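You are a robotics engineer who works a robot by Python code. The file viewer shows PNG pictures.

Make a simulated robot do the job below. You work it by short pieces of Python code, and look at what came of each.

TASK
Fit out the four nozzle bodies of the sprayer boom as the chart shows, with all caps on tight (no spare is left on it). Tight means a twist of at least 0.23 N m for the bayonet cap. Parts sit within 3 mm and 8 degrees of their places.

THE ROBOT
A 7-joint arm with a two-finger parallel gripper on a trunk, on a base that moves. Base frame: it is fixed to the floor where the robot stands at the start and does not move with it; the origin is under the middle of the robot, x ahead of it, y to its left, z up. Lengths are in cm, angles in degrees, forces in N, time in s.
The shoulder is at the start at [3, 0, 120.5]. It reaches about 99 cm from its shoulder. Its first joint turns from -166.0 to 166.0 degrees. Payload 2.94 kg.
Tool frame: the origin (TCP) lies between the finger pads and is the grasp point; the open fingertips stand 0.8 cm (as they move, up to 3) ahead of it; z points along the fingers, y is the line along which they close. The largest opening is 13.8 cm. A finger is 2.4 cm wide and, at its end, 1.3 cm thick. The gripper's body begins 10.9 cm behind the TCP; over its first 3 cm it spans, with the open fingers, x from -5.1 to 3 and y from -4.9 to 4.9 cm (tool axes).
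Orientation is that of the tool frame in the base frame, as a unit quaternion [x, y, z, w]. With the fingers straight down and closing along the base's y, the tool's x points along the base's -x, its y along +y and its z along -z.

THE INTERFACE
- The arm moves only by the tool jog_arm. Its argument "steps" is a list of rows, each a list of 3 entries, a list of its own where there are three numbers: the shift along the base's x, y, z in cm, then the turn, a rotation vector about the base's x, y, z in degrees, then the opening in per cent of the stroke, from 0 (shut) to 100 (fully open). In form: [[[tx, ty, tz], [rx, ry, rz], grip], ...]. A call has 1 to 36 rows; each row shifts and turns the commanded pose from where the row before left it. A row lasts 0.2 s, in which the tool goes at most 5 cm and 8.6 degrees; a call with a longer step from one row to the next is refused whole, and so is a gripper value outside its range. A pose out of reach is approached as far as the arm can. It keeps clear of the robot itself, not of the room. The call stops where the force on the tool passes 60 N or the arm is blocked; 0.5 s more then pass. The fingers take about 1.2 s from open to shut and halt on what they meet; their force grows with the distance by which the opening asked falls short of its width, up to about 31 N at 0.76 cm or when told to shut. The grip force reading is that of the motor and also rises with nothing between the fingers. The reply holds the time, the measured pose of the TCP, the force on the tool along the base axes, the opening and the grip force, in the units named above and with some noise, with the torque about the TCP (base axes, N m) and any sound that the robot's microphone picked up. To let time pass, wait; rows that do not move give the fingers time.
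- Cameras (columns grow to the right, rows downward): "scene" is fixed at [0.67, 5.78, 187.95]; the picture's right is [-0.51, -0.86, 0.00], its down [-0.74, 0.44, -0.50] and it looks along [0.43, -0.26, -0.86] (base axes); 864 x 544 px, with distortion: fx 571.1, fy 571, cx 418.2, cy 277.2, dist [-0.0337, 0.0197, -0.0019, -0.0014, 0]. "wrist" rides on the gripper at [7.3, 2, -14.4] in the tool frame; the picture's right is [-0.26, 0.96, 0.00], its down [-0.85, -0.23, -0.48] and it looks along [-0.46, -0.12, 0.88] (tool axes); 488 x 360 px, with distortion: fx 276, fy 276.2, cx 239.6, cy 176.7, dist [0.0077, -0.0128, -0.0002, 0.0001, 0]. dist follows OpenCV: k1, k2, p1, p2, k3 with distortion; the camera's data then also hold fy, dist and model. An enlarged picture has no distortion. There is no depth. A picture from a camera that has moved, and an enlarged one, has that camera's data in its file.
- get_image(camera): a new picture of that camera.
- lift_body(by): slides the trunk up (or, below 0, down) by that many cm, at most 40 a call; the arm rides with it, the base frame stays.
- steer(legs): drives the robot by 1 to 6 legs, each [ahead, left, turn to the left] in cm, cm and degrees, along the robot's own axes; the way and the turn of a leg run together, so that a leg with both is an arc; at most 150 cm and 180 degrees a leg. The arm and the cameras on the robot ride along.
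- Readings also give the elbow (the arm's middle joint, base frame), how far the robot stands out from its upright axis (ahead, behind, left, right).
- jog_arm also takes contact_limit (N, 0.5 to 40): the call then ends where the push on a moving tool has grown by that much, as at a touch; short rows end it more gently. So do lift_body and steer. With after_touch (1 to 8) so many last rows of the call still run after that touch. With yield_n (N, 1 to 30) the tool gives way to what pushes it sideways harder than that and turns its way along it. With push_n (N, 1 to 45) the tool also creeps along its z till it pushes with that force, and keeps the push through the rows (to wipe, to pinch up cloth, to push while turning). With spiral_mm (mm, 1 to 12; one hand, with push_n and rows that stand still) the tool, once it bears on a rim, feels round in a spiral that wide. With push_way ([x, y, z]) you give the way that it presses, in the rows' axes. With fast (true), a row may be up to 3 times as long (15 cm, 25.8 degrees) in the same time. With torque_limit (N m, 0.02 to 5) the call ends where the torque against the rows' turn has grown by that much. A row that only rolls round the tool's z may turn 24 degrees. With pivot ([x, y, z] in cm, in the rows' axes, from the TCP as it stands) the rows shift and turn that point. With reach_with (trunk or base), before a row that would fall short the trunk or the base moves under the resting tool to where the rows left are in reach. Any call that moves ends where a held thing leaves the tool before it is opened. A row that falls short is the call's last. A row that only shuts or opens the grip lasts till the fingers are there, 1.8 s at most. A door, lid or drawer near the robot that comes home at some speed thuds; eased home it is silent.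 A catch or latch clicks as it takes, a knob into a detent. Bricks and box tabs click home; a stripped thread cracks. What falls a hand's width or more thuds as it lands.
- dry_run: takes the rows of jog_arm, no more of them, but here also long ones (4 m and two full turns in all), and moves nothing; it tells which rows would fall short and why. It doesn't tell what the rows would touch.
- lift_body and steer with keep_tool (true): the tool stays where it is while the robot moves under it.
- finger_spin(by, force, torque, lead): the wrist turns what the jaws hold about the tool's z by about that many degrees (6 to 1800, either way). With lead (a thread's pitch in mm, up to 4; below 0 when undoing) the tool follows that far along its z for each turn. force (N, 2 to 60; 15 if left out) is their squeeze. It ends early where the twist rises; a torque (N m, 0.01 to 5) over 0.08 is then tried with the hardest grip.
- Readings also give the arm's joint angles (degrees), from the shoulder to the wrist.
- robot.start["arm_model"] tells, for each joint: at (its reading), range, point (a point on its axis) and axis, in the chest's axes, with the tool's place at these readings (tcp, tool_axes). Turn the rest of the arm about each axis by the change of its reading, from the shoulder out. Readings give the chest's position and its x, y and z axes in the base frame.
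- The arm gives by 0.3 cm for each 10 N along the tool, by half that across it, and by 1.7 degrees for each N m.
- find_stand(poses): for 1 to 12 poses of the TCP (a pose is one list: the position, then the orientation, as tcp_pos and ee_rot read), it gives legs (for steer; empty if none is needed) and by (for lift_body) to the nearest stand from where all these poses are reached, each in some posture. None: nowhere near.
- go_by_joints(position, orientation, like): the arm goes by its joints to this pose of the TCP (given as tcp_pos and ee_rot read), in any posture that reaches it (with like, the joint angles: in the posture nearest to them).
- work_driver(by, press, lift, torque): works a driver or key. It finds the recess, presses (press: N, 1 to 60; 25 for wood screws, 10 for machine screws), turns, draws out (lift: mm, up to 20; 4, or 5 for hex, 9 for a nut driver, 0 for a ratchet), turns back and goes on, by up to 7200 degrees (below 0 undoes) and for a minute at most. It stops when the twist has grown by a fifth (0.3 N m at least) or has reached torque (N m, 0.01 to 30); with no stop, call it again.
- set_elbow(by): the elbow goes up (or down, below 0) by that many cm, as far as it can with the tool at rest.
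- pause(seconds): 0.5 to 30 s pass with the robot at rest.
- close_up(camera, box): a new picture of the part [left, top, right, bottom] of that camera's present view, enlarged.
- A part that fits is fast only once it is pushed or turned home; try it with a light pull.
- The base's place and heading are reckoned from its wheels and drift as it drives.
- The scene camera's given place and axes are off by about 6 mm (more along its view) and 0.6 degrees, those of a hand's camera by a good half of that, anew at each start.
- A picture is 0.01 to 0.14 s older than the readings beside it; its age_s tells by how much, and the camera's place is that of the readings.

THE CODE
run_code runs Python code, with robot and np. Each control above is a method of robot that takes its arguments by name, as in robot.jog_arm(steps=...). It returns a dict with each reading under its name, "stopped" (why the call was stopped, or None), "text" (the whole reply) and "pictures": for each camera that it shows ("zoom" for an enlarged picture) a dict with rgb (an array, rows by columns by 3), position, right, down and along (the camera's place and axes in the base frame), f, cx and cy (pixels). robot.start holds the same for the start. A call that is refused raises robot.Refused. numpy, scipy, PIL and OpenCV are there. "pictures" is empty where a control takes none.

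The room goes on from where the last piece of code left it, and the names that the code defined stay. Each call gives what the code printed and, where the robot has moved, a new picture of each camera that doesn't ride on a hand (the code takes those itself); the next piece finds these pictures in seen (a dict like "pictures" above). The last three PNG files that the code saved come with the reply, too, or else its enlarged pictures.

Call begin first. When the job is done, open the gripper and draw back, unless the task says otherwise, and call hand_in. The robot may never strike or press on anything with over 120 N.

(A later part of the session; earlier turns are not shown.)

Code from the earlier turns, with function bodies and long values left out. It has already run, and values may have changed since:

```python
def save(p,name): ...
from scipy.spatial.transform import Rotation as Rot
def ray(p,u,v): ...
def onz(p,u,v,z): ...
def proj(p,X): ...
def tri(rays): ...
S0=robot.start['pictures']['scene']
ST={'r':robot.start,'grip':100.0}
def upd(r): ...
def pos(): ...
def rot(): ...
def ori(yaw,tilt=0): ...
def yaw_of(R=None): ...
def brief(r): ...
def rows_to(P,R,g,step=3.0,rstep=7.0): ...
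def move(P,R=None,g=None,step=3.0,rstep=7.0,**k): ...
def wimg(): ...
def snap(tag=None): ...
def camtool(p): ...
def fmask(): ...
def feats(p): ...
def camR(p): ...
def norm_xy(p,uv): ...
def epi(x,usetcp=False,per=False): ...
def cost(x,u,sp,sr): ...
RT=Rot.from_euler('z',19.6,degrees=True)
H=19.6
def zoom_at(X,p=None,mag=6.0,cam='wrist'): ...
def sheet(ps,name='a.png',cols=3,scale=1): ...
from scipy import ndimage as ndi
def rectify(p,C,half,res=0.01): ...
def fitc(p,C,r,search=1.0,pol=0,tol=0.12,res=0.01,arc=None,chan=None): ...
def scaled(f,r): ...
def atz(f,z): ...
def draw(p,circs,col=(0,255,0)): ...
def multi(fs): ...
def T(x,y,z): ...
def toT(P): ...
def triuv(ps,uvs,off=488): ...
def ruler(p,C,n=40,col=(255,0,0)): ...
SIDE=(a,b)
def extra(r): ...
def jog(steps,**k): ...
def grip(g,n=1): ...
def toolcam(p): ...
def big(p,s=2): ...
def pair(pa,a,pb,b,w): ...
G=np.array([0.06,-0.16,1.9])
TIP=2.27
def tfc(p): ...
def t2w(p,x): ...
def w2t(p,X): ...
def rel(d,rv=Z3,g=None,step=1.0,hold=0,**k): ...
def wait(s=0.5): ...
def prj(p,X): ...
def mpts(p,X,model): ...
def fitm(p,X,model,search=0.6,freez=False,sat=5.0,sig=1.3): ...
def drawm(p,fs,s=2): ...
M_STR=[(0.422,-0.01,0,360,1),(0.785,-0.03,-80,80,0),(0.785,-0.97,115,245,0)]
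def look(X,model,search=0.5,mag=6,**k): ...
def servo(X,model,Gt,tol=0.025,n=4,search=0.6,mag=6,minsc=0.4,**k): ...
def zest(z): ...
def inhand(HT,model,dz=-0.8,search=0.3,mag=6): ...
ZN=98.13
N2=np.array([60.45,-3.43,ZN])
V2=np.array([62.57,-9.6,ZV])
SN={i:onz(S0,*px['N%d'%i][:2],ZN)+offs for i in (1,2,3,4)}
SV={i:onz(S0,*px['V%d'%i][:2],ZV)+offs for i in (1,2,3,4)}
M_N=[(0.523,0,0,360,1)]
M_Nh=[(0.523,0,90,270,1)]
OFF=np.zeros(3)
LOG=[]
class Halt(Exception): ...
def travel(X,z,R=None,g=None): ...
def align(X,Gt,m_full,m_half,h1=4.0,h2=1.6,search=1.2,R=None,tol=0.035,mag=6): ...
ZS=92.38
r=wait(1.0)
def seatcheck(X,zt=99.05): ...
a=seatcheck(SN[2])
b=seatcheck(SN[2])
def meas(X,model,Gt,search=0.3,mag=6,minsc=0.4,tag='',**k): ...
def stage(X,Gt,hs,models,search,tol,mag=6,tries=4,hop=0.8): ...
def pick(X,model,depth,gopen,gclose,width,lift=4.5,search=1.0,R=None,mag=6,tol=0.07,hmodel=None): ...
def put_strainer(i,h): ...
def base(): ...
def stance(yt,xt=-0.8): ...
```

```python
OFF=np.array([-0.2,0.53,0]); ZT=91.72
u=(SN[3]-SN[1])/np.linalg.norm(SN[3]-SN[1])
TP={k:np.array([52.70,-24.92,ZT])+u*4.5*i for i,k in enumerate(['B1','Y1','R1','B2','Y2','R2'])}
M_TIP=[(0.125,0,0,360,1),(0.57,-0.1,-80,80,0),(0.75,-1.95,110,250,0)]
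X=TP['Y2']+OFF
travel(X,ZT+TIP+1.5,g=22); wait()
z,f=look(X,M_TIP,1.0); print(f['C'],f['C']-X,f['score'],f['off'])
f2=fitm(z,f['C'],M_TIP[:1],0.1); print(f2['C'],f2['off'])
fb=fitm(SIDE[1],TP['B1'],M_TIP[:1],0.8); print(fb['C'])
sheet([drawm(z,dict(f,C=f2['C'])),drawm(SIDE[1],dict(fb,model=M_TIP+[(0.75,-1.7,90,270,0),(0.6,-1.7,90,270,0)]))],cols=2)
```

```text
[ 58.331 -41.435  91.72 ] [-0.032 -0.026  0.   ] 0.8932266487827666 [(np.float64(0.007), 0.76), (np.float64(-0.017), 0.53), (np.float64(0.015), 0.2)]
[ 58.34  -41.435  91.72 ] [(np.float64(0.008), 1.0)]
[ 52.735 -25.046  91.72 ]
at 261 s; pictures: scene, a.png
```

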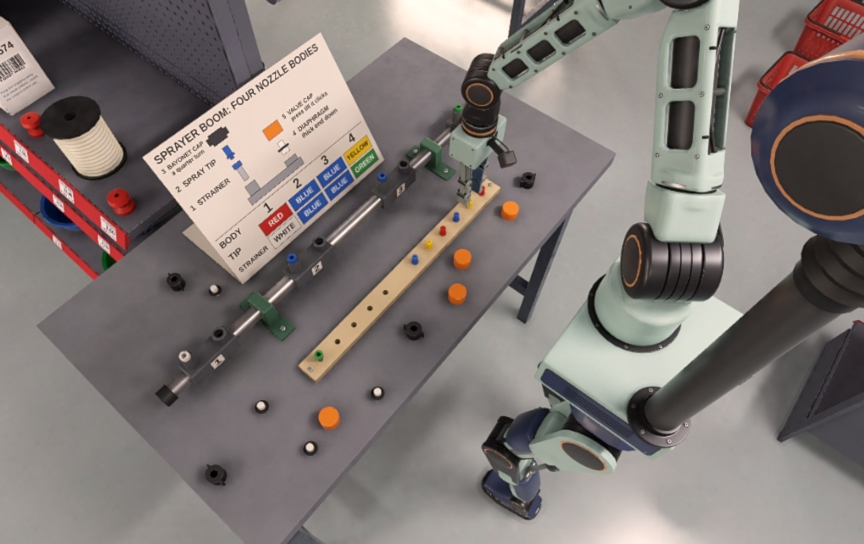

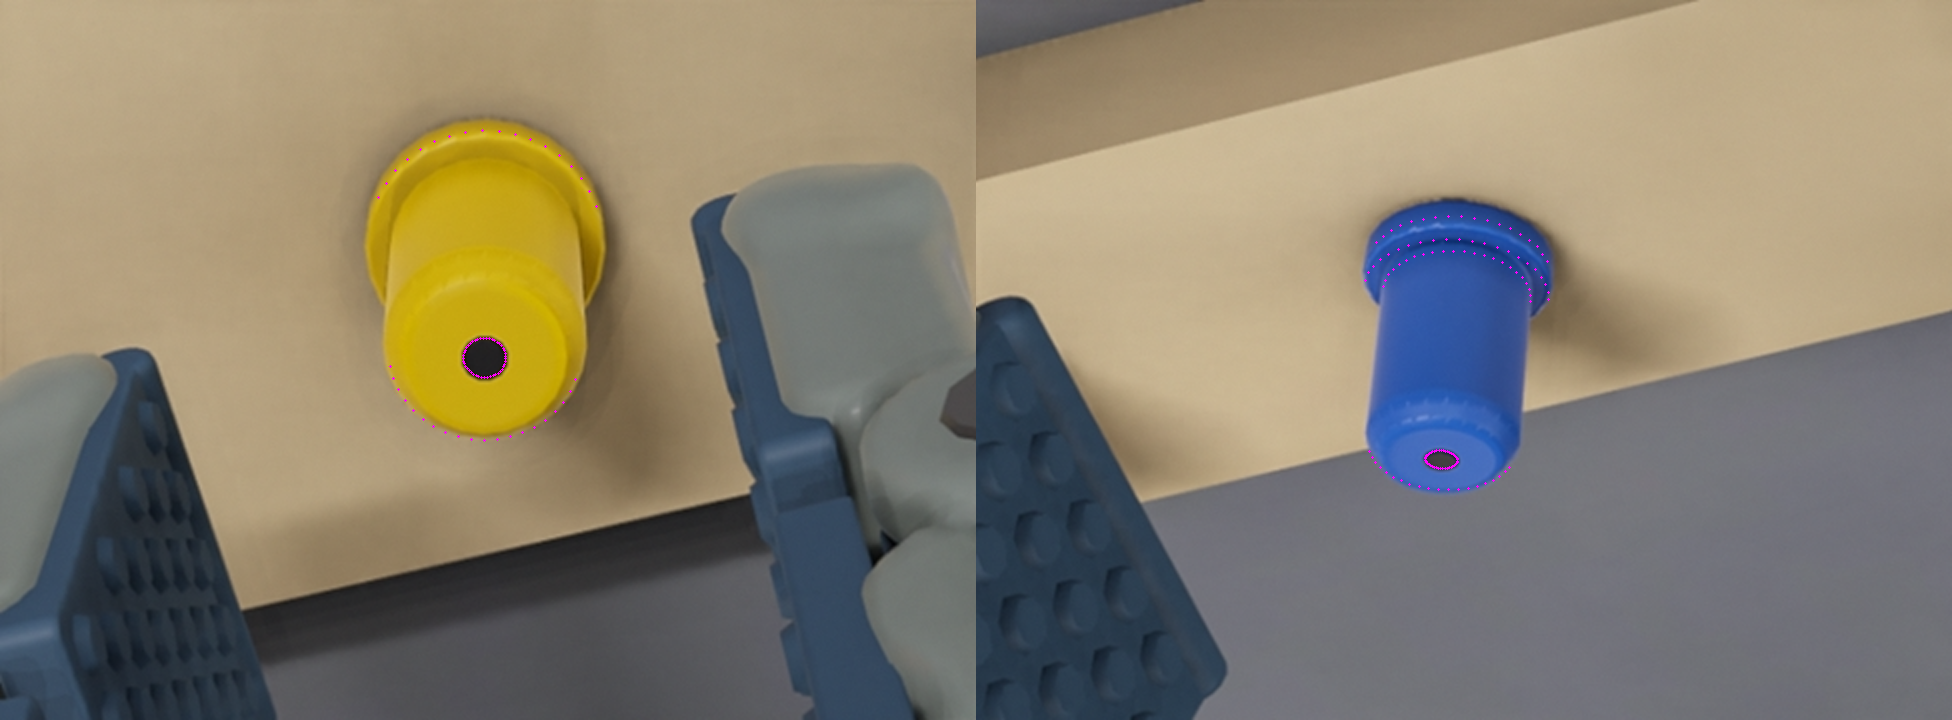

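```python
M_TIP=[(0.132,0,0,360,1),(0.55,-0.1,-70,70,0),(0.755,-2.12,110,250,0)]
M_DOT=[(0.132,0,0,360,1)]
ZST=99.05
M_STRh=[(0.422,-0.01,90,270,1),(0.785,-0.97,115,245,0)]
try:
    h=pick(TP['Y2'],M_TIP,1.3,21,4.5,1.2,lift=3.0,hmodel=M_DOT)
    Gt=h+[0,0,2.75]; X=np.r_[(SN[4]+OFF)[:2],ZST]
    travel(X,X[2]+Gt[2]+3.5)
    X,z,f=stage(X,Gt,[3.5,2.2,1.2],[M_STR,M_STRh,M_STRh],1.0,0.05)
finally: sheet(LOG,cols=3)
```

```text
h2.0 X [ 58.199 -41.435  91.72 ] sc 0.98 d [-0.043  0.055 -2.127]
   h0.6 X [ 58.351 -41.456  91.72 ] sc 0.98 d [-0.07   0.072 -0.545]
   h-1.3 X [ 58.273 -41.459  91.72 ] sc 0.97 d [ 0.069 -0.003  1.23 ]
  gripped t 272.1 pos [ 58.13 -41.26  92.82] ypr [19.23 -0.17 -0.32] F [-0.2, -0.5, 0.3] T [-0.01, 0.0, -0.02] open 1.19 gf 18.0 stop None
  before [-0.009 -0.186  1.04 ] in hand [-0.027 -0.213  1.04 ] sc 1.00 open 1.19
   h3.5 X [ 76.49  -50.215  99.05 ] sc 0.82 d [-0.108  0.116 -3.639]
   h2.2 X [ 76.544 -50.212  99.05 ] sc 0.88 d [ 0.036 -0.172 -2.206]
   h1.2 X [ 76.385 -50.261  99.05 ] sc 0.75 d [-0.109  0.039 -1.161]
   again X [ 76.324 -50.256  99.05 ] sc 0.71 d [-0.04   0.    -1.103]
at 285 s; pictures: scene, a.png
```

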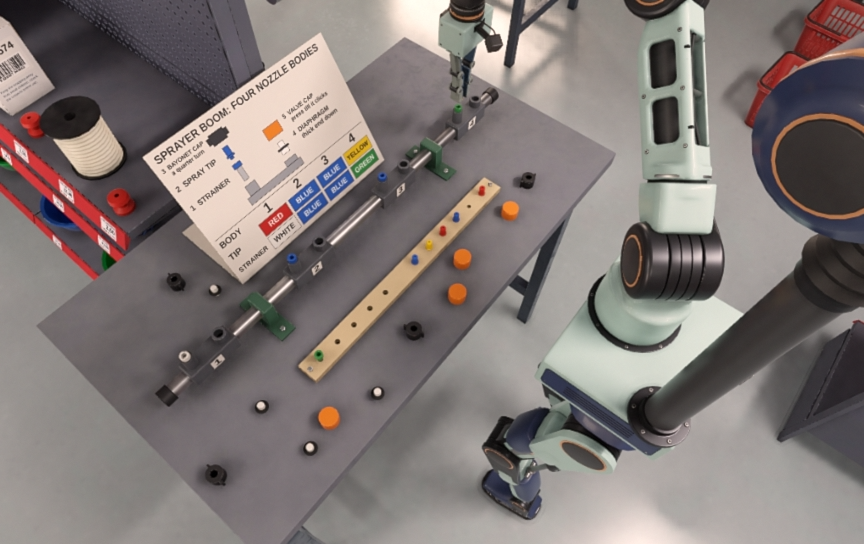

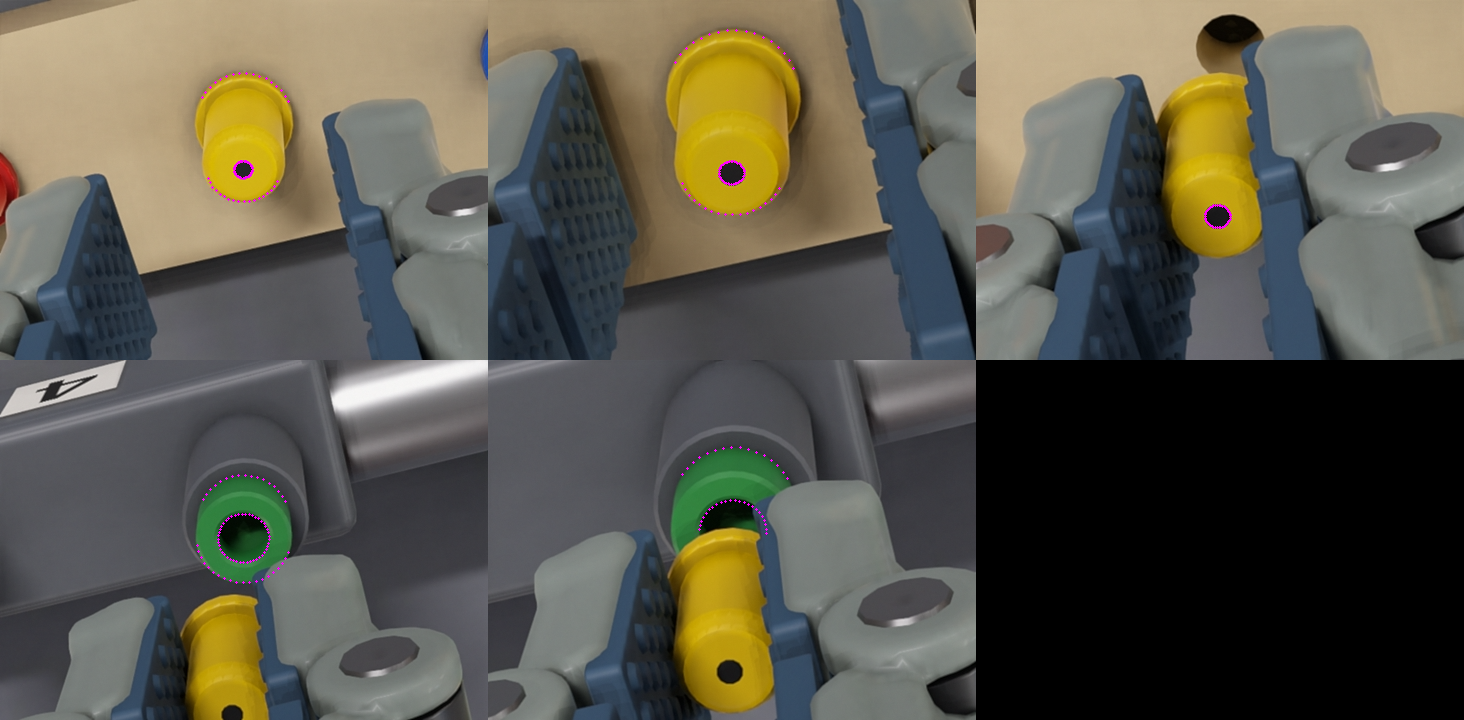

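```python
def flange(h):
    p=wimg(); z=zoom_at(t2w(p,h+[0,0,1.2]),p,6)
    fd=fitm(z,t2w(z,h),M_DOT,0.2); ff=fitm(z,t2w(z,h+[0,0,2.12]),[(0.755,0,160,265,0)],0.15)
    hd=w2t(z,fd['C']); hf=w2t(z,ff['C']); print('  dot',hd,'flange',hf,'sc %.2f'%ff['score'],ff['off']); LOG.append(drawm(z,[fd,ff],1))
    return hd,hf
LOG.clear(); hd,hf=flange(h); sheet(LOG,cols=1,scale=2)
```

```text
dot [-0.025 -0.212  1.04 ] flange [ 0.    -0.193  3.16 ] sc 0.95 [(np.float64(0.0), 0.78)]
at 285 s; pictures: a.png
```

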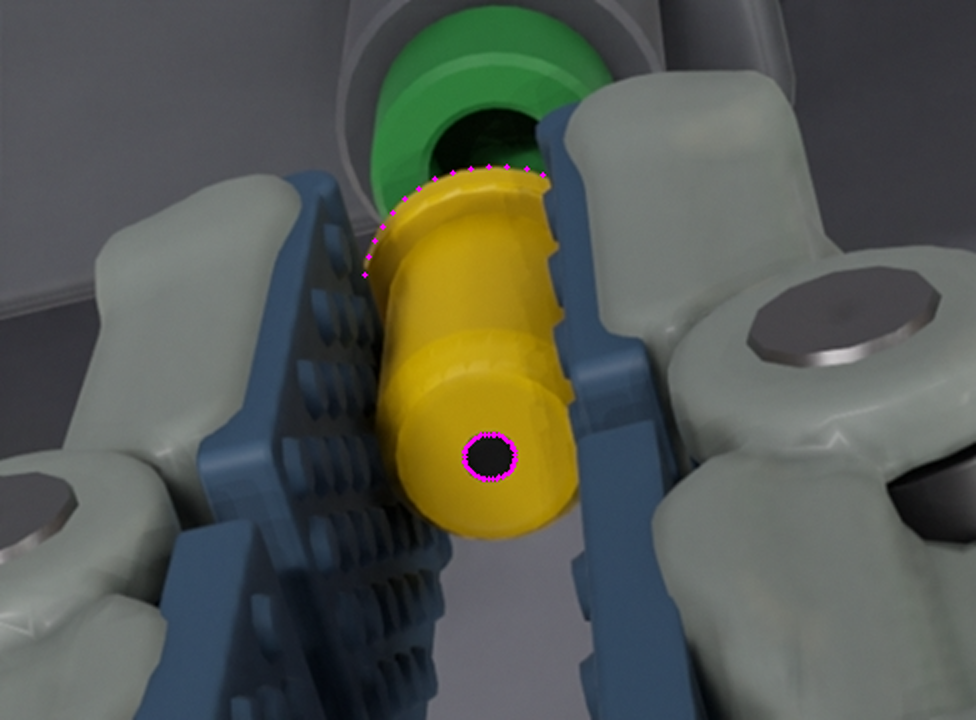

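```python
print(brief(ST['r']))
rel([0,0,f['d'][2]+0.4],step=0.3)
r=rel([0,0,-1.5],step=0.1,contact_limit=3.5); print(brief(r)); r=wait(0.6); print(r['mean force'])
LOG.clear(); hd,hf=flange(h); p=snap(); print('top of tip',zest(p)-h[2]); sheet(LOG,cols=1,scale=2)
```

```text
t 284.8 pos [ 76.32 -50.07 103.96] ypr [19.81 -0.02 -0.11] F [0.0, -0.4, -0.1] T [0.03, 0.02, 0.01] open 1.19 gf 18.1 stop None
  NOTE: ["stopped in row 14: the force on the tool changed by as much as was asked; the commanded pose now lies on the row's line, as far along as the tool got"]
t 289.1 pos [ 76.32 -49.99 102.26] ypr [19.81 -0.13 -0.09] F [0.3, 0.3, 0.4] T [0.01, 0.01, 0.0] open 1.19 gf 17.8 stop stopped in row 14: the force on the tool changed by as much as was asked; the commanded pose now lies on the row's line, as far along as the tool got
[0.49, 0.6, 0.53]
  dot [-0.025 -0.211  1.04 ] flange [-0.003 -0.203  3.16 ] sc 0.95 [(np.float64(-0.0), 0.81)]
top of tip 101.19586940380495
at 290 s; pictures: scene, a.png
```

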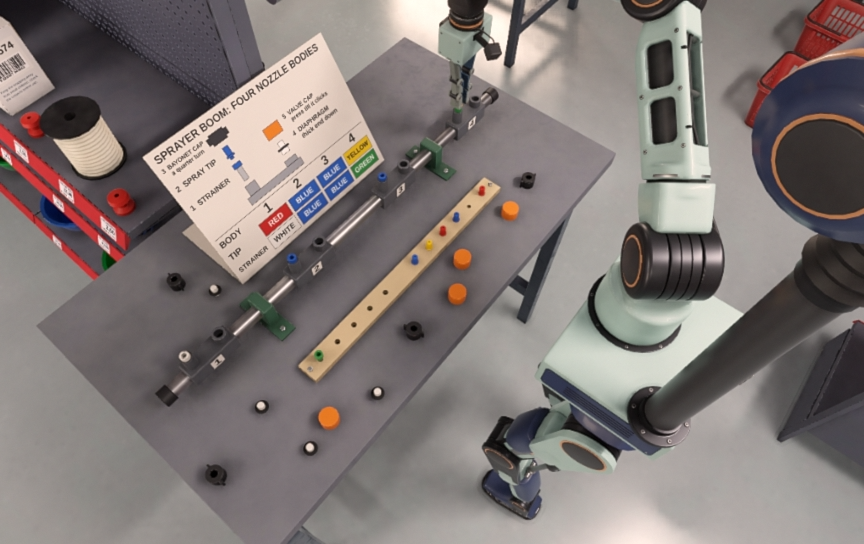

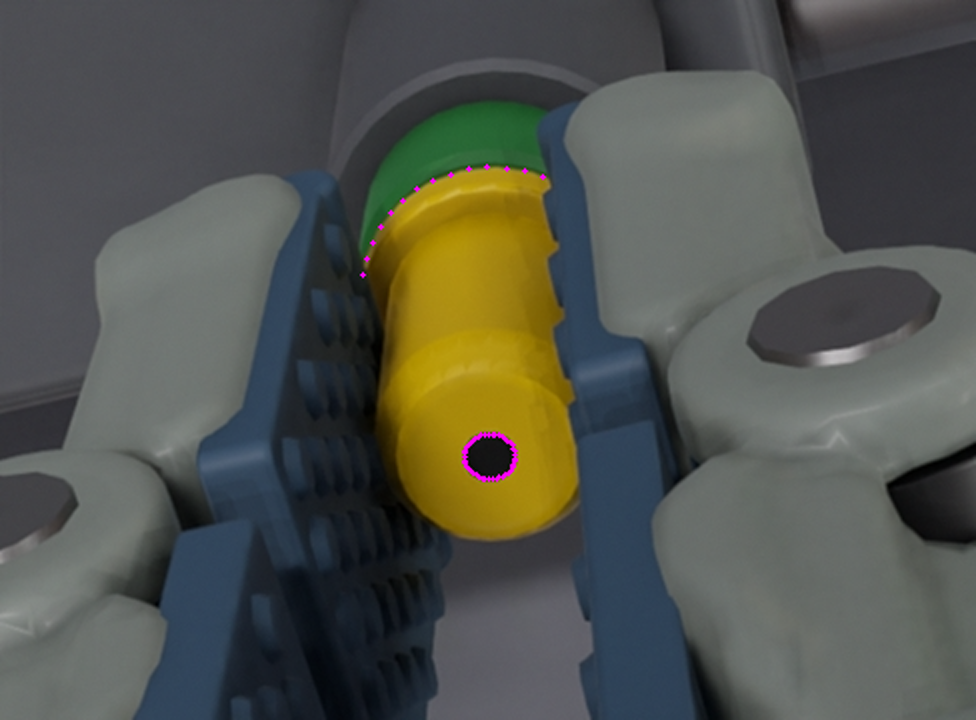

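```python
ZTT=101.2
M_TIPon=[(0.132,0,0,360,1),(0.55,-0.1,-70,70,0),(0.785,-3.12,115,245,0)]
def tipcheck(X):
    z,f=look([X[0],X[1],ZTT],M_DOT+M_TIPon[1:],0.5); fd=fitm(z,f['C'],M_DOT,0.15); fs=fitm(z,np.r_[f['C'][:2],ZST],[(0.785,-0.97,115,245,0)],0.2)
    print('  tip top',fd['C'],'strainer',fs['C'],'diff',fd['C']-fs['C']); return drawm(z,[fd,fs],1)
LOG.clear(); grip(21); wait(); rel([0,0,3.5]); wait(); a=tipcheck(X)
def put_tip(i,h):
    hd,hf=flange(h); Gt=np.r_[(hf*0.7+hd*0.3)[:2],h[2]+2.75]; X=np.r_[(SN[i]+OFF)[:2],ZST]
    travel(X,X[2]+Gt[2]+3.5)
    X,z,f=stage(X,Gt,[3.5,2.2,1.2],[M_STR,M_STRh,M_STRh],1.2,0.05)
    d=f['d']; rel([0.5*d[0],0.5*d[1],d[2]+0.4],step=0.3)
    r=rel([0,0,-1.5],step=0.1,contact_limit=3.5); p=snap(); top=zest(p)-h[2]; print('  top at %.2f'%top,ST['r']['mean force'])
    hd2,hf2=flange(h)
    if top>101.42 or np.linalg.norm(hd2-hd)>0.06: raise Halt('not seated')
    grip(21); wait(); rel([0,0,3.5]); wait(); LOG.append(tipcheck(X))
    return X
try:
    h=pick(TP['B2'],M_TIP,1.3,21,4.5,1.2,lift=3.0,hmodel=M_DOT)
    X=put_tip(3,h)
finally: sheet([a]+LOG,cols=4)
```

```text
tip top [ 76.536 -50.141 101.2  ] strainer [ 76.506 -50.154  99.05 ] diff [0.029 0.013 2.15 ]
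   h2.0 X [ 56.818 -37.136  91.72 ] sc 0.98 d [ 0.194  0.119 -2.024]
   h0.6 X [ 56.883 -37.194  91.72 ] sc 0.96 d [ 0.047 -0.013 -0.543]
   h-1.3 X [ 56.973 -37.134  91.72 ] sc 0.94 d [ 0.061 -0.089  1.243]
   again X [ 56.754 -37.217  91.72 ] sc 0.95 d [-0.06   0.073  1.172]
   again X [ 56.834 -37.086  91.72 ] sc 0.95 d [-0.076 -0.026  1.29 ]
   again X [ 56.91  -37.107  91.72 ] sc 0.95 d [0.13  0.022 1.291]
   again X [ 56.819 -37.3    91.72 ] sc 0.95 d [-0.11  -0.043  1.348]
  gripped t 312.9 pos [ 56.89 -36.99  92.66] ypr [19.7   0.11 -0.02] F [0.2, 0.4, 0.1] T [0.01, 0.02, -0.02] open 1.20 gf 18.4 stop None
  before [ 0.181 -0.162  0.923] in hand [ 0.172 -0.206  0.923] sc 0.98 open 1.2
  dot [ 0.168 -0.207  0.923] flange [ 0.179 -0.196  3.043] sc 0.93 [(np.float64(-0.001), 0.89)]
   h3.5 X [ 68.323 -26.489  99.05 ] sc 0.89 d [-0.003  0.122 -3.488]
   h2.2 X [ 68.408 -26.57   99.05 ] sc 0.95 d [-0.043  0.101 -2.195]
   h1.2 X [ 68.41  -26.551  99.05 ] sc 0.87 d [-0.134 -0.012 -1.159]
   again X [ 68.415 -26.585  99.05 ] sc 0.85 d [ 0.083 -0.024 -1.247]
   again X [ 68.395 -26.6    99.05 ] sc 0.84 d [-0.038 -0.023 -1.276]
  NOTE: ["stopped in row 13: the force on the tool changed by as much as was asked; the commanded pose now lies on the row's line, as far along as the tool got"]
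  top at 101.15 [0.08, -0.07, 0.38]
  dot [ 0.168 -0.207  0.923] flange [ 0.049 -0.252  3.043] sc 0.62 [(np.float64(0.002), 0.74)]
  tip top [ 68.353 -26.803 101.2  ] strainer [ 68.316 -26.648  99.05 ] diff [ 0.037 -0.155  2.15 ]
at 335 s; pictures: scene, a.png
```

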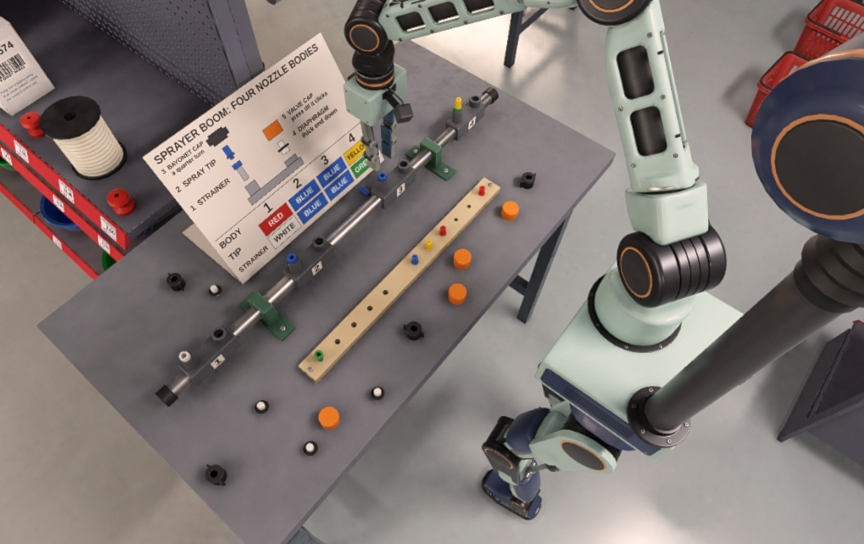

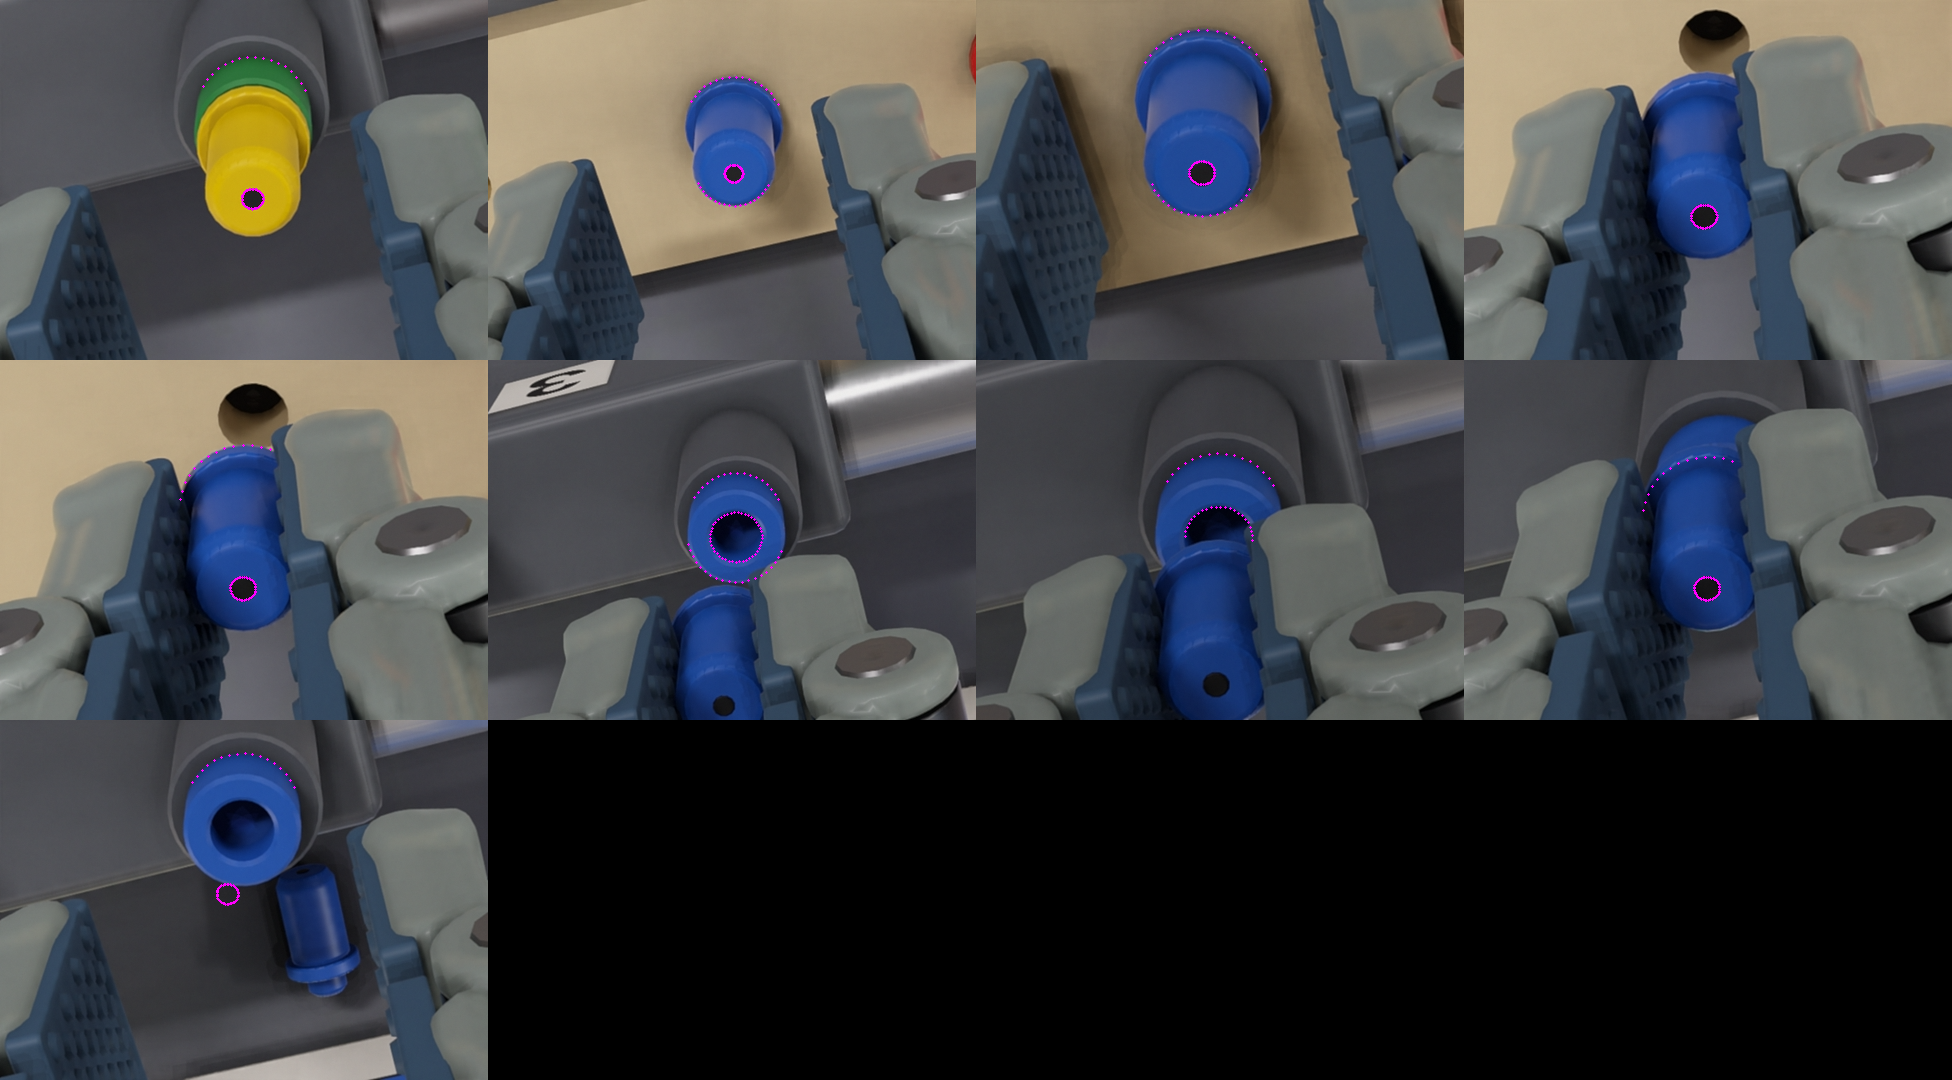

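```python
def wait(s=0.5):
    r=upd(robot.pause(seconds=s)); e=extra(r)
    if e: print('  NOTE(wait):',e)
    return r
print(ST['r']['text'])
p=snap(); z=zoom_at([68.35,-26.8,101.2],p,6)
Y=onz(z,318,205,88.7); print(Y,toT(Y))
A1=zoom_at(Y,p,5)
r=move(T(toT(Y)[0]+2.0,toT(Y)[1],108),ori(H),g=50); p2=snap(); A2=zoom_at(Y,p2,5)
zs=zoom_at(Y,robot.get_image(camera='scene')['pictures']['scene'],6,'scene'); save(zs,'b.png')
sheet([p,A1,p2,A2],cols=2,scale=1.5)
```

```text
time_s: 335.2
tcp_pos: [68.47, -26.43, 105.69]
ee_rot: [-0.169, 0.986, 0.001, 0.003]
contact_force: [-0.8, 0.0, -0.3]
mean force: [0.23, 0.09, 0.15]
wrist_torque: [-0.02, -0.01, -0.01]
opening: 2.9
grip_force: 0.1
joint angles: [33.0, 41.7, 48.6, 90.4, -33.9, 63.2, 24.3]
elbow: [43.4, -47.44, 145.94]
trunk travel left (down, up): [-42.6, 2.8]
robot x, y, heading: [14.8, -45.27, 19.5]
stands out: [61.7, 28.3, 28.3, 28.3]
chest position: [15.02, -45.09, 120.56]
chest axes: [[0.9412, 0.3379, 0.0], [-0.3379, 0.9412, 0.0], [0.0, 0.0, 1.0]]
[ 73.842 -25.093  88.7  ] [ 61.146 -48.41   88.7  ]
at 337 s; pictures: scene, b.png, a.png
```

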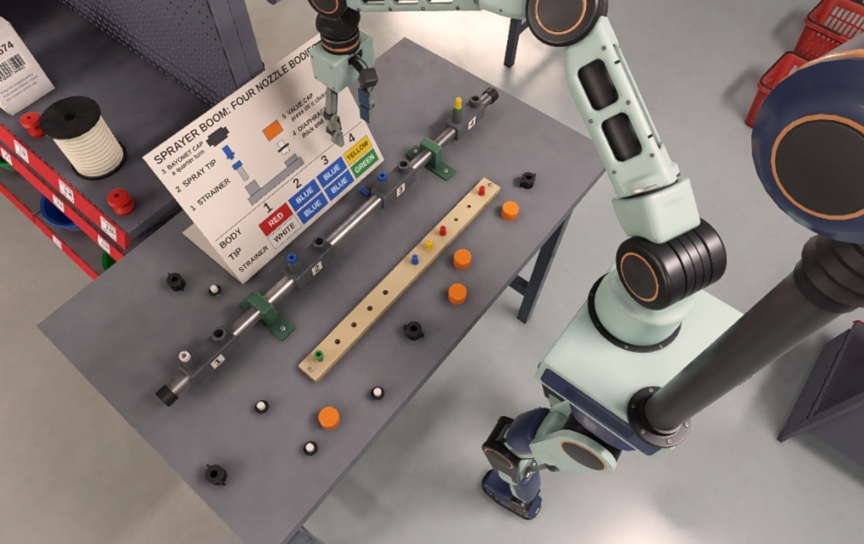

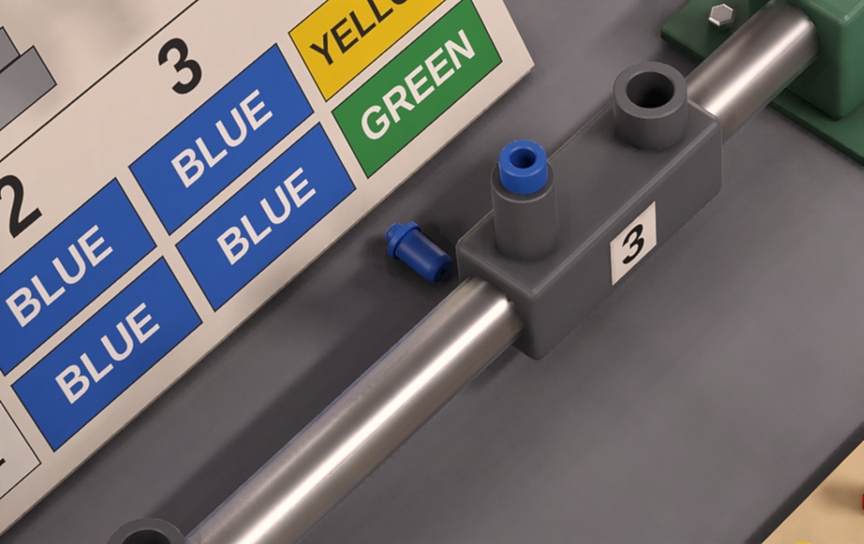

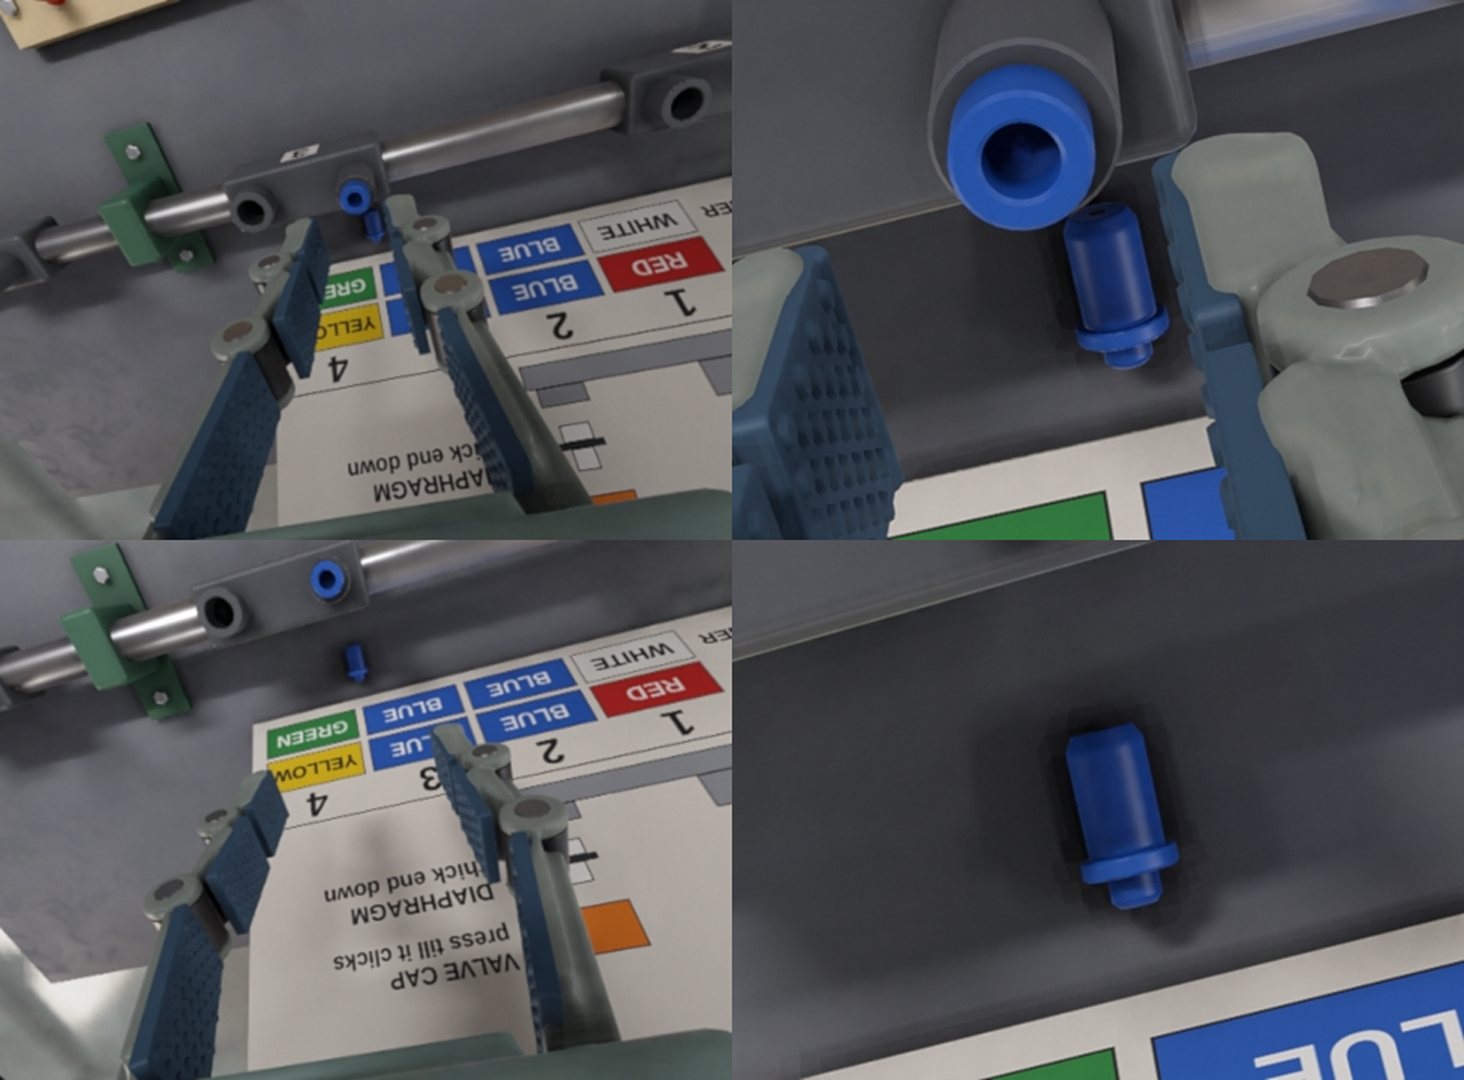

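```python
def a1(u,v): return ((u-732)/1.5,v/1.5)
def a2(u,v): return ((u-732)/1.5,(v-540)/1.5)
fl=[tri([ray(A1,*a1(*a)),ray(A2,*a2(*b))]) for a,b in [((1077,342),(1082,871)),((1168,322),(1179,853))]]
print([(toT(x),e) for x,e in fl], np.linalg.norm(fl[0][0]-fl[1][0]))
for zt in (88.2,88.5,88.8):
    print(zt,[toT(onz(A2,*a2(*q),zt)) for q in [(1103,730),(1130,862),(1137,903)]],toT(onz(A1,*a1(1097,211),zt)),np.linalg.norm(onz(A2,*a2(1082,871),zt)-onz(A2,*a2(1179,853),zt)))
def w1(u,v): return (u/1.5,v/1.5)
def w2(u,v): return (u/1.5,(v-540)/1.5)
for nm,a,b in [('chart blue2 corner',(580,221),(571,660)),('chart red corner',(724,266),(723,690)),('digit 1',(680,303),(680,722)),('digit 2',(562,325),(548,752)),('diaph txt',(500,448),(492,884)),('bolt far',(187,256),(161,698)),('bolt near',(133,152),(100,576))]:
    X,e=tri([ray(p,*w1(*a)),ray(p2,*w2(*b))]); print(nm,toT(X),np.round(e,2))
print('chart base',toT(onz(A2,*a2(1100,1005),88)),toT(onz(p2,*w2(254,725),88)))
print('block far top edge',toT(onz(A2,*a2(900,615),95.6)),toT(onz(A1,*a1(900,215),95.6)))
print('N3',toT(SN[3]+OFF))
```

```text
[(array([ 61.745, -48.877,  89.936]), [np.float64(0.04602509137650427), np.float64(0.04602509137650928)]), (array([ 61.944, -47.396,  89.6  ]), [np.float64(0.05119463308886722), np.float64(0.051194633088856384)])] 1.5317269953301555
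88.2 [array([ 60.096, -48.05 ,  88.2  ]), array([ 62.128, -48.178,  88.2  ]), array([ 62.778, -48.241,  88.2  ])] [ 60.322 -48.178  88.2  ] 1.5820263163120554
88.5 [array([ 60.059, -48.036,  88.5  ]), array([ 62.075, -48.163,  88.5  ]), array([ 62.719, -48.225,  88.5  ])] [ 60.207 -48.155  88.5  ] 1.5682135137831361
88.8 [array([ 60.023, -48.022,  88.8  ]), array([ 62.021, -48.148,  88.8  ]), array([ 62.659, -48.209,  88.8  ])] [ 60.093 -48.133  88.8  ] 1.554400711254217
chart blue2 corner [ 65.637 -31.823  88.589] [0.01 0.01]
chart red corner [ 68.657 -24.532  94.45 ] [0.03 0.03]
digit 1 [ 68.927 -29.006  96.98 ] [0.11 0.11]
digit 2 [ 69.005 -36.81   96.546] [0.1 0.1]
diaph txt [ 75.763 -42.697 100.349] [0.17 0.17]
bolt far [ 59.622 -63.672  89.71 ] [0.02 0.02]
bolt near [ 50.828 -63.722  89.521] [0.03 0.03]
chart base [ 64.256 -49.289  88.   ] [ 64.022 -57.984  88.   ]
block far top edge [ 57.317 -49.679  95.6  ] [ 56.886 -50.04   95.6  ]
N3 [ 55.477 -47.927  98.13 ]
at 337 s; pictures: none, as the robot has not moved
```

```python
def on_yt(p,u,v,y):
    o,w=ray(p,u,v); o=toT(o); w=toT(w); return o+w*(y-o[1])/w[1]
def on_xt(p,u,v,x):
    o,w=ray(p,u,v); o=toT(o); w=toT(w); return o+w*(x-o[0])/w[0]
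br=toT(onz(S0,384,160,88.3)); bl=toT(onz(S0,242,284,88.3)); print(br,bl,on_yt(S0,320,33,br[1]),on_yt(S0,143,157,bl[1]))
print([on_yt(p2,*w2(*q),-58.0) for q in [(254,725),(250,900),(248,1070)]])
Xt=T(47,-48,0)
travel(Xt,94,g=0)
r=rel([0,0,-5],step=0.15,contact_limit=2.5); p3=snap(); print(zest(p3)-TIP,tfc(p3)[0],pos())
rel([0,0,6],step=1.5)
```

```text
[ 65.174 -58.537  88.3  ] [ 65.676 -15.798  88.3  ] [ 80.219 -58.537 114.73 ] [ 79.399 -15.798 115.952]
[array([ 64.033, -58.   ,  87.952]), array([ 71.505, -58.   , 101.962]), array([ 76.074, -58.   , 110.076])]
  NOTE: ["stopped in row 26: the force on the tool changed by as much as was asked; the commanded pose now lies on the row's line, as far along as the tool got"]
88.3835108954465 [ 60.323 -29.371  90.683] [ 60.47 -29.41  90.61]
at 348 s; pictures: scene
```

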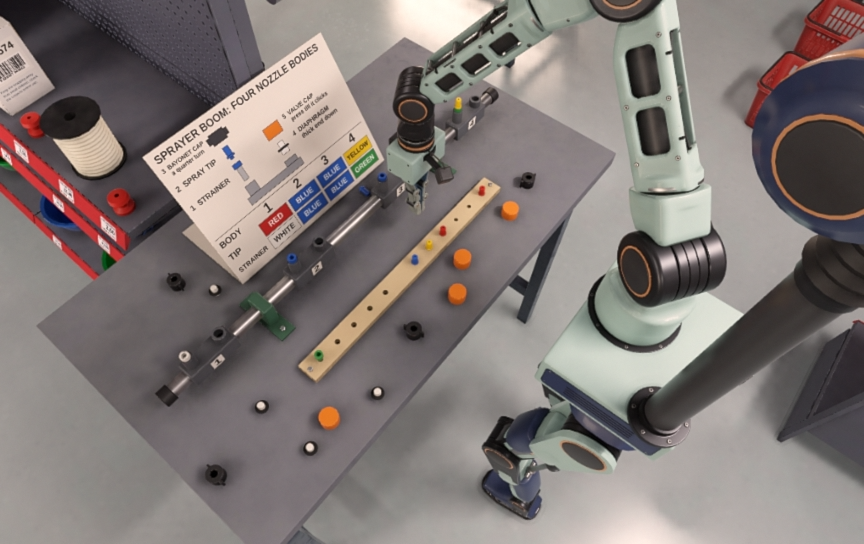

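```python
ZTAB=88.36
def dry(P,R):
    rows=rows_to(P,R,ST['grip'],step=5,rstep=8)
    if len(rows)>36: rows=rows_to(P,R,ST['grip'],step=50,rstep=20)
    return robot.dry_run(steps=[[list(map(float,a)),list(map(float,b)),float(g)] for a,b,g in rows])['text']
RH=ori(H+180,90); print(RH.as_matrix().T)
PH=SN[3]+OFF+[0,0,2.8]-RH.apply([0,0,1.7])
print(robot.find_stand(poses=[list(map(float,np.r_[PH,RH.as_quat()])),list(map(float,np.r_[PH+[0,0,6],RH.as_quat()]))])['text'])
def bluemask(im):
    im=im.astype(float); return (im[...,2]-np.maximum(im[...,0],0.0))/(im.sum(-1)+30)
def lying(z,C):
    im,n=rectify(z,C,2.2,0.01); m=bluemask(im)>0.17
    lab,k=ndi.label(ndi.binary_opening(m,iterations=2)); j=lab[n,n] or 1+np.argmax(np.bincount(lab.ravel())[1:]); m=ndi.binary_fill_holes(lab==j)
    yy,xx=np.nonzero(m); P=np.stack([xx-n,yy-n],1)*0.01+C[:2]
    c=P.mean(0); w,v=np.linalg.eigh(np.cov((P-c).T)); a=v[:,1]; a=a*np.sign(a@RT.apply([1,0,0])[:2])
    for it in range(2):
        b=np.array([-a[1],a[0]]); s=(P-c)@a; t=(P-c)@b
        ss=np.arange(s.min()+0.02,s.max(),0.04); lo=np.array([t[np.abs(s-x)<0.02].min() for x in ss]); hi=np.array([t[np.abs(s-x)<0.02].max() for x in ss])
        wd=hi-lo; sf=ss[wd>wd.max()-0.08].mean(); body=(ss>sf-1.5)&(ss<sf-0.5)
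        k=np.polyfit(ss[body],(hi+lo)[body]/2,1); Fc=c+a*sf+b*np.polyval(k,sf); a=a+b*k[0]; a/=np.linalg.norm(a)
    return dict(F=np.r_[Fc,C[2]],a=a,yaw=np.degrees(np.arctan2(a[1],a[0])),wb=wd[body].mean(),wf=wd.max(),smin=s.min()-sf,smax=s.max()-sf)
Yc=T(61.3,-48.1,ZTAB+0.72)
print(lying(A2,Yc))
RP=ori(H-4,-5)
Pg=T(60.5,-48.06,ZTAB+0.1)-RP.apply([G[0],G[1],TIP])
travel(Pg,102,RP,g=22); wait(); z=zoom_at(Yc,None,5); L=lying(z,Yc); print(L,toT(L['F']))
sheet([z,wimg()],cols=2,scale=1.5)
```

```text
[[ 0.     0.     1.   ]
 [ 0.335 -0.942  0.   ]
 [ 0.942  0.335 -0.   ]]
legs: []
by: 0.0
{'F': array([ 74.523, -24.569,  89.08 ]), 'a': array([0.957, 0.29 ]), 'yaw': np.float64(16.866655203972442), 'wb': np.float64(1.2777942200190286), 'wf': np.float64(1.5843139203927854), 'smin': np.float64(-2.020000000000002), 'smax': np.float64(0.713049900113756)}
{'F': array([ 74.69, -24.6 ,  89.08]), 'a': array([0.958, 0.287]), 'yaw': np.float64(16.66775607943703), 'wb': np.float64(1.2688526737811876), 'wf': np.float64(1.5756255371740002), 'smin': np.float64(-2.160000000000002), 'smax': np.float64(0.719229459149)} [ 62.11  -48.229  89.08 ]
at 353 s; pictures: scene, a.png
```

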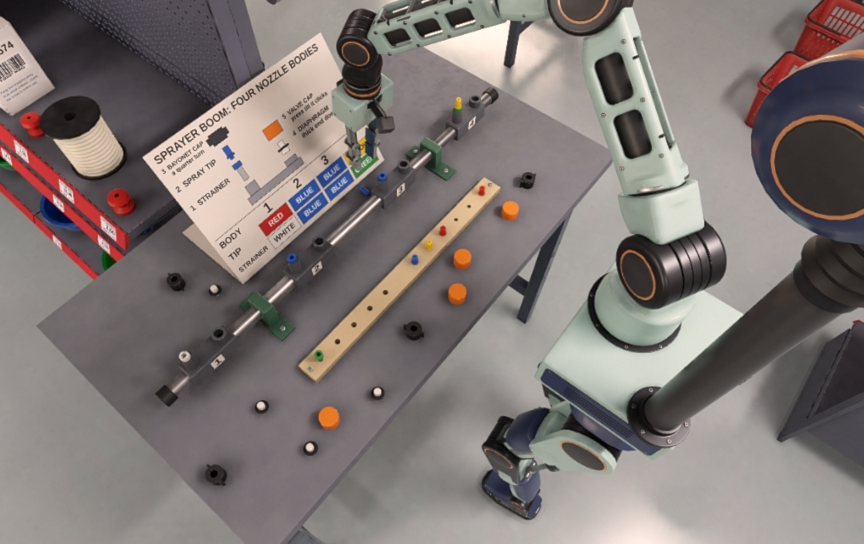

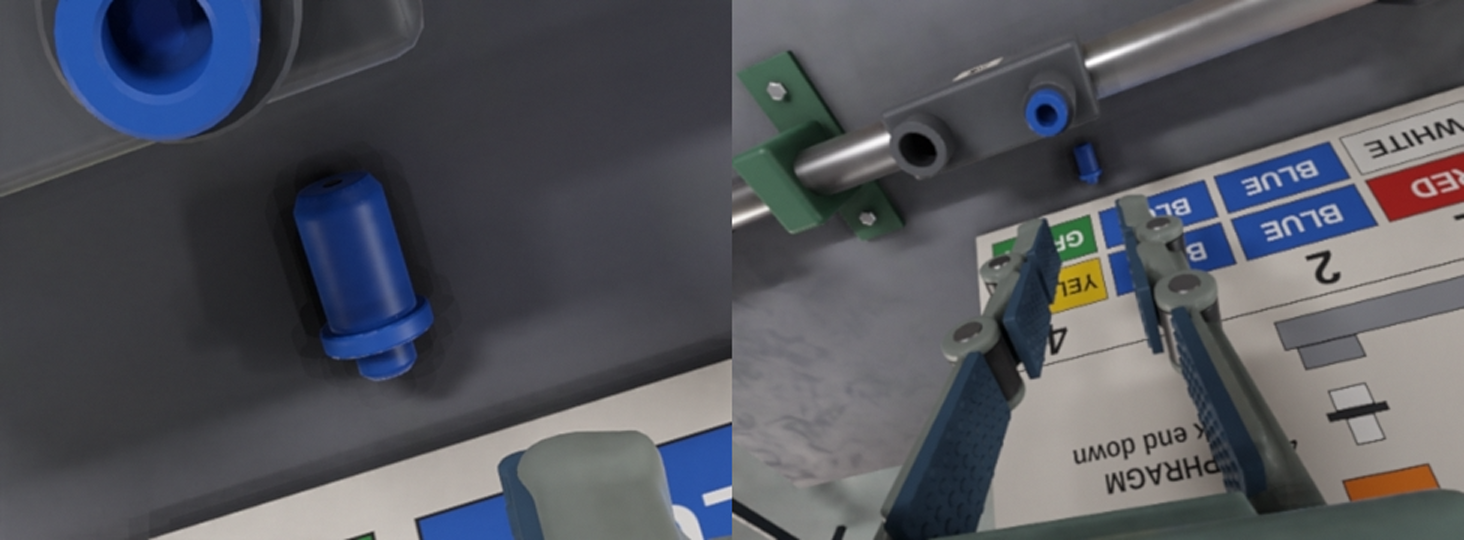

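```python
RP=ori(16.7,-5); Gp=np.r_[G[:2],TIP]
move(pos(),RP)
LOG.clear()
for hh in (5.0,1.8,0.35):
    wait(); z=zoom_at(L['F']-np.r_[L['a'],0]*0.7,None,5); L=lying(z,L['F']-np.r_[L['a'],0]*0.7); LOG.append(z['rgb'])
    tg=np.r_[L['F'][:2]-1.52*L['a'],ZTAB+hh]; d=tg-t2w(z,Gp); print(toT(L['F']),L['yaw'].round(1),L['wb'].round(2),L['wf'].round(2),d)
    if abs(L['wf']-1.58)>0.12 or np.hypot(*d[:2])>0.6: print('doubt'); break
    r=rel(d,step=0.4,contact_limit=3); print(brief(r))
    if r['stopped']: break
wait(); z=zoom_at(L['F']-np.r_[L['a'],0]*0.7,None,5); LOG.append(z['rgb']); sheet(LOG,cols=2,scale=1.5)
```

```text
[ 61.992 -48.172  89.08 ] 16.8 1.27 1.58 [-0.039 -0.017 -6.443]
t 357.3 pos [ 72.83 -24.88  95.51] ypr [16.88 -4.73  1.75] F [0.0, 0.5, 0.0] T [0.0, -0.02, 0.01] open 3.01 gf 0.0 stop None
[ 62.105 -48.053  89.08 ] 16.6 1.26 1.58 [ 0.144  0.031 -3.167]
t 359.9 pos [ 73.04 -24.91  92.25] ypr [16.88 -4.73  1.75] F [-0.9, 0.5, 0.4] T [-0.03, -0.02, 0.0] open 3.01 gf 0.1 stop None
[ 62.01 -48.17  89.08] 10.4 1.2 1.55 [-0.192  0.13  -1.241]
t 361.6 pos [ 72.9  -24.8   91.14] ypr [16.88 -4.73  1.75] F [-0.1, -0.2, -0.5] T [0.0, -0.02, -0.02] open 3.01 gf 0.0 stop None
at 362 s; pictures: scene, a.png
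```

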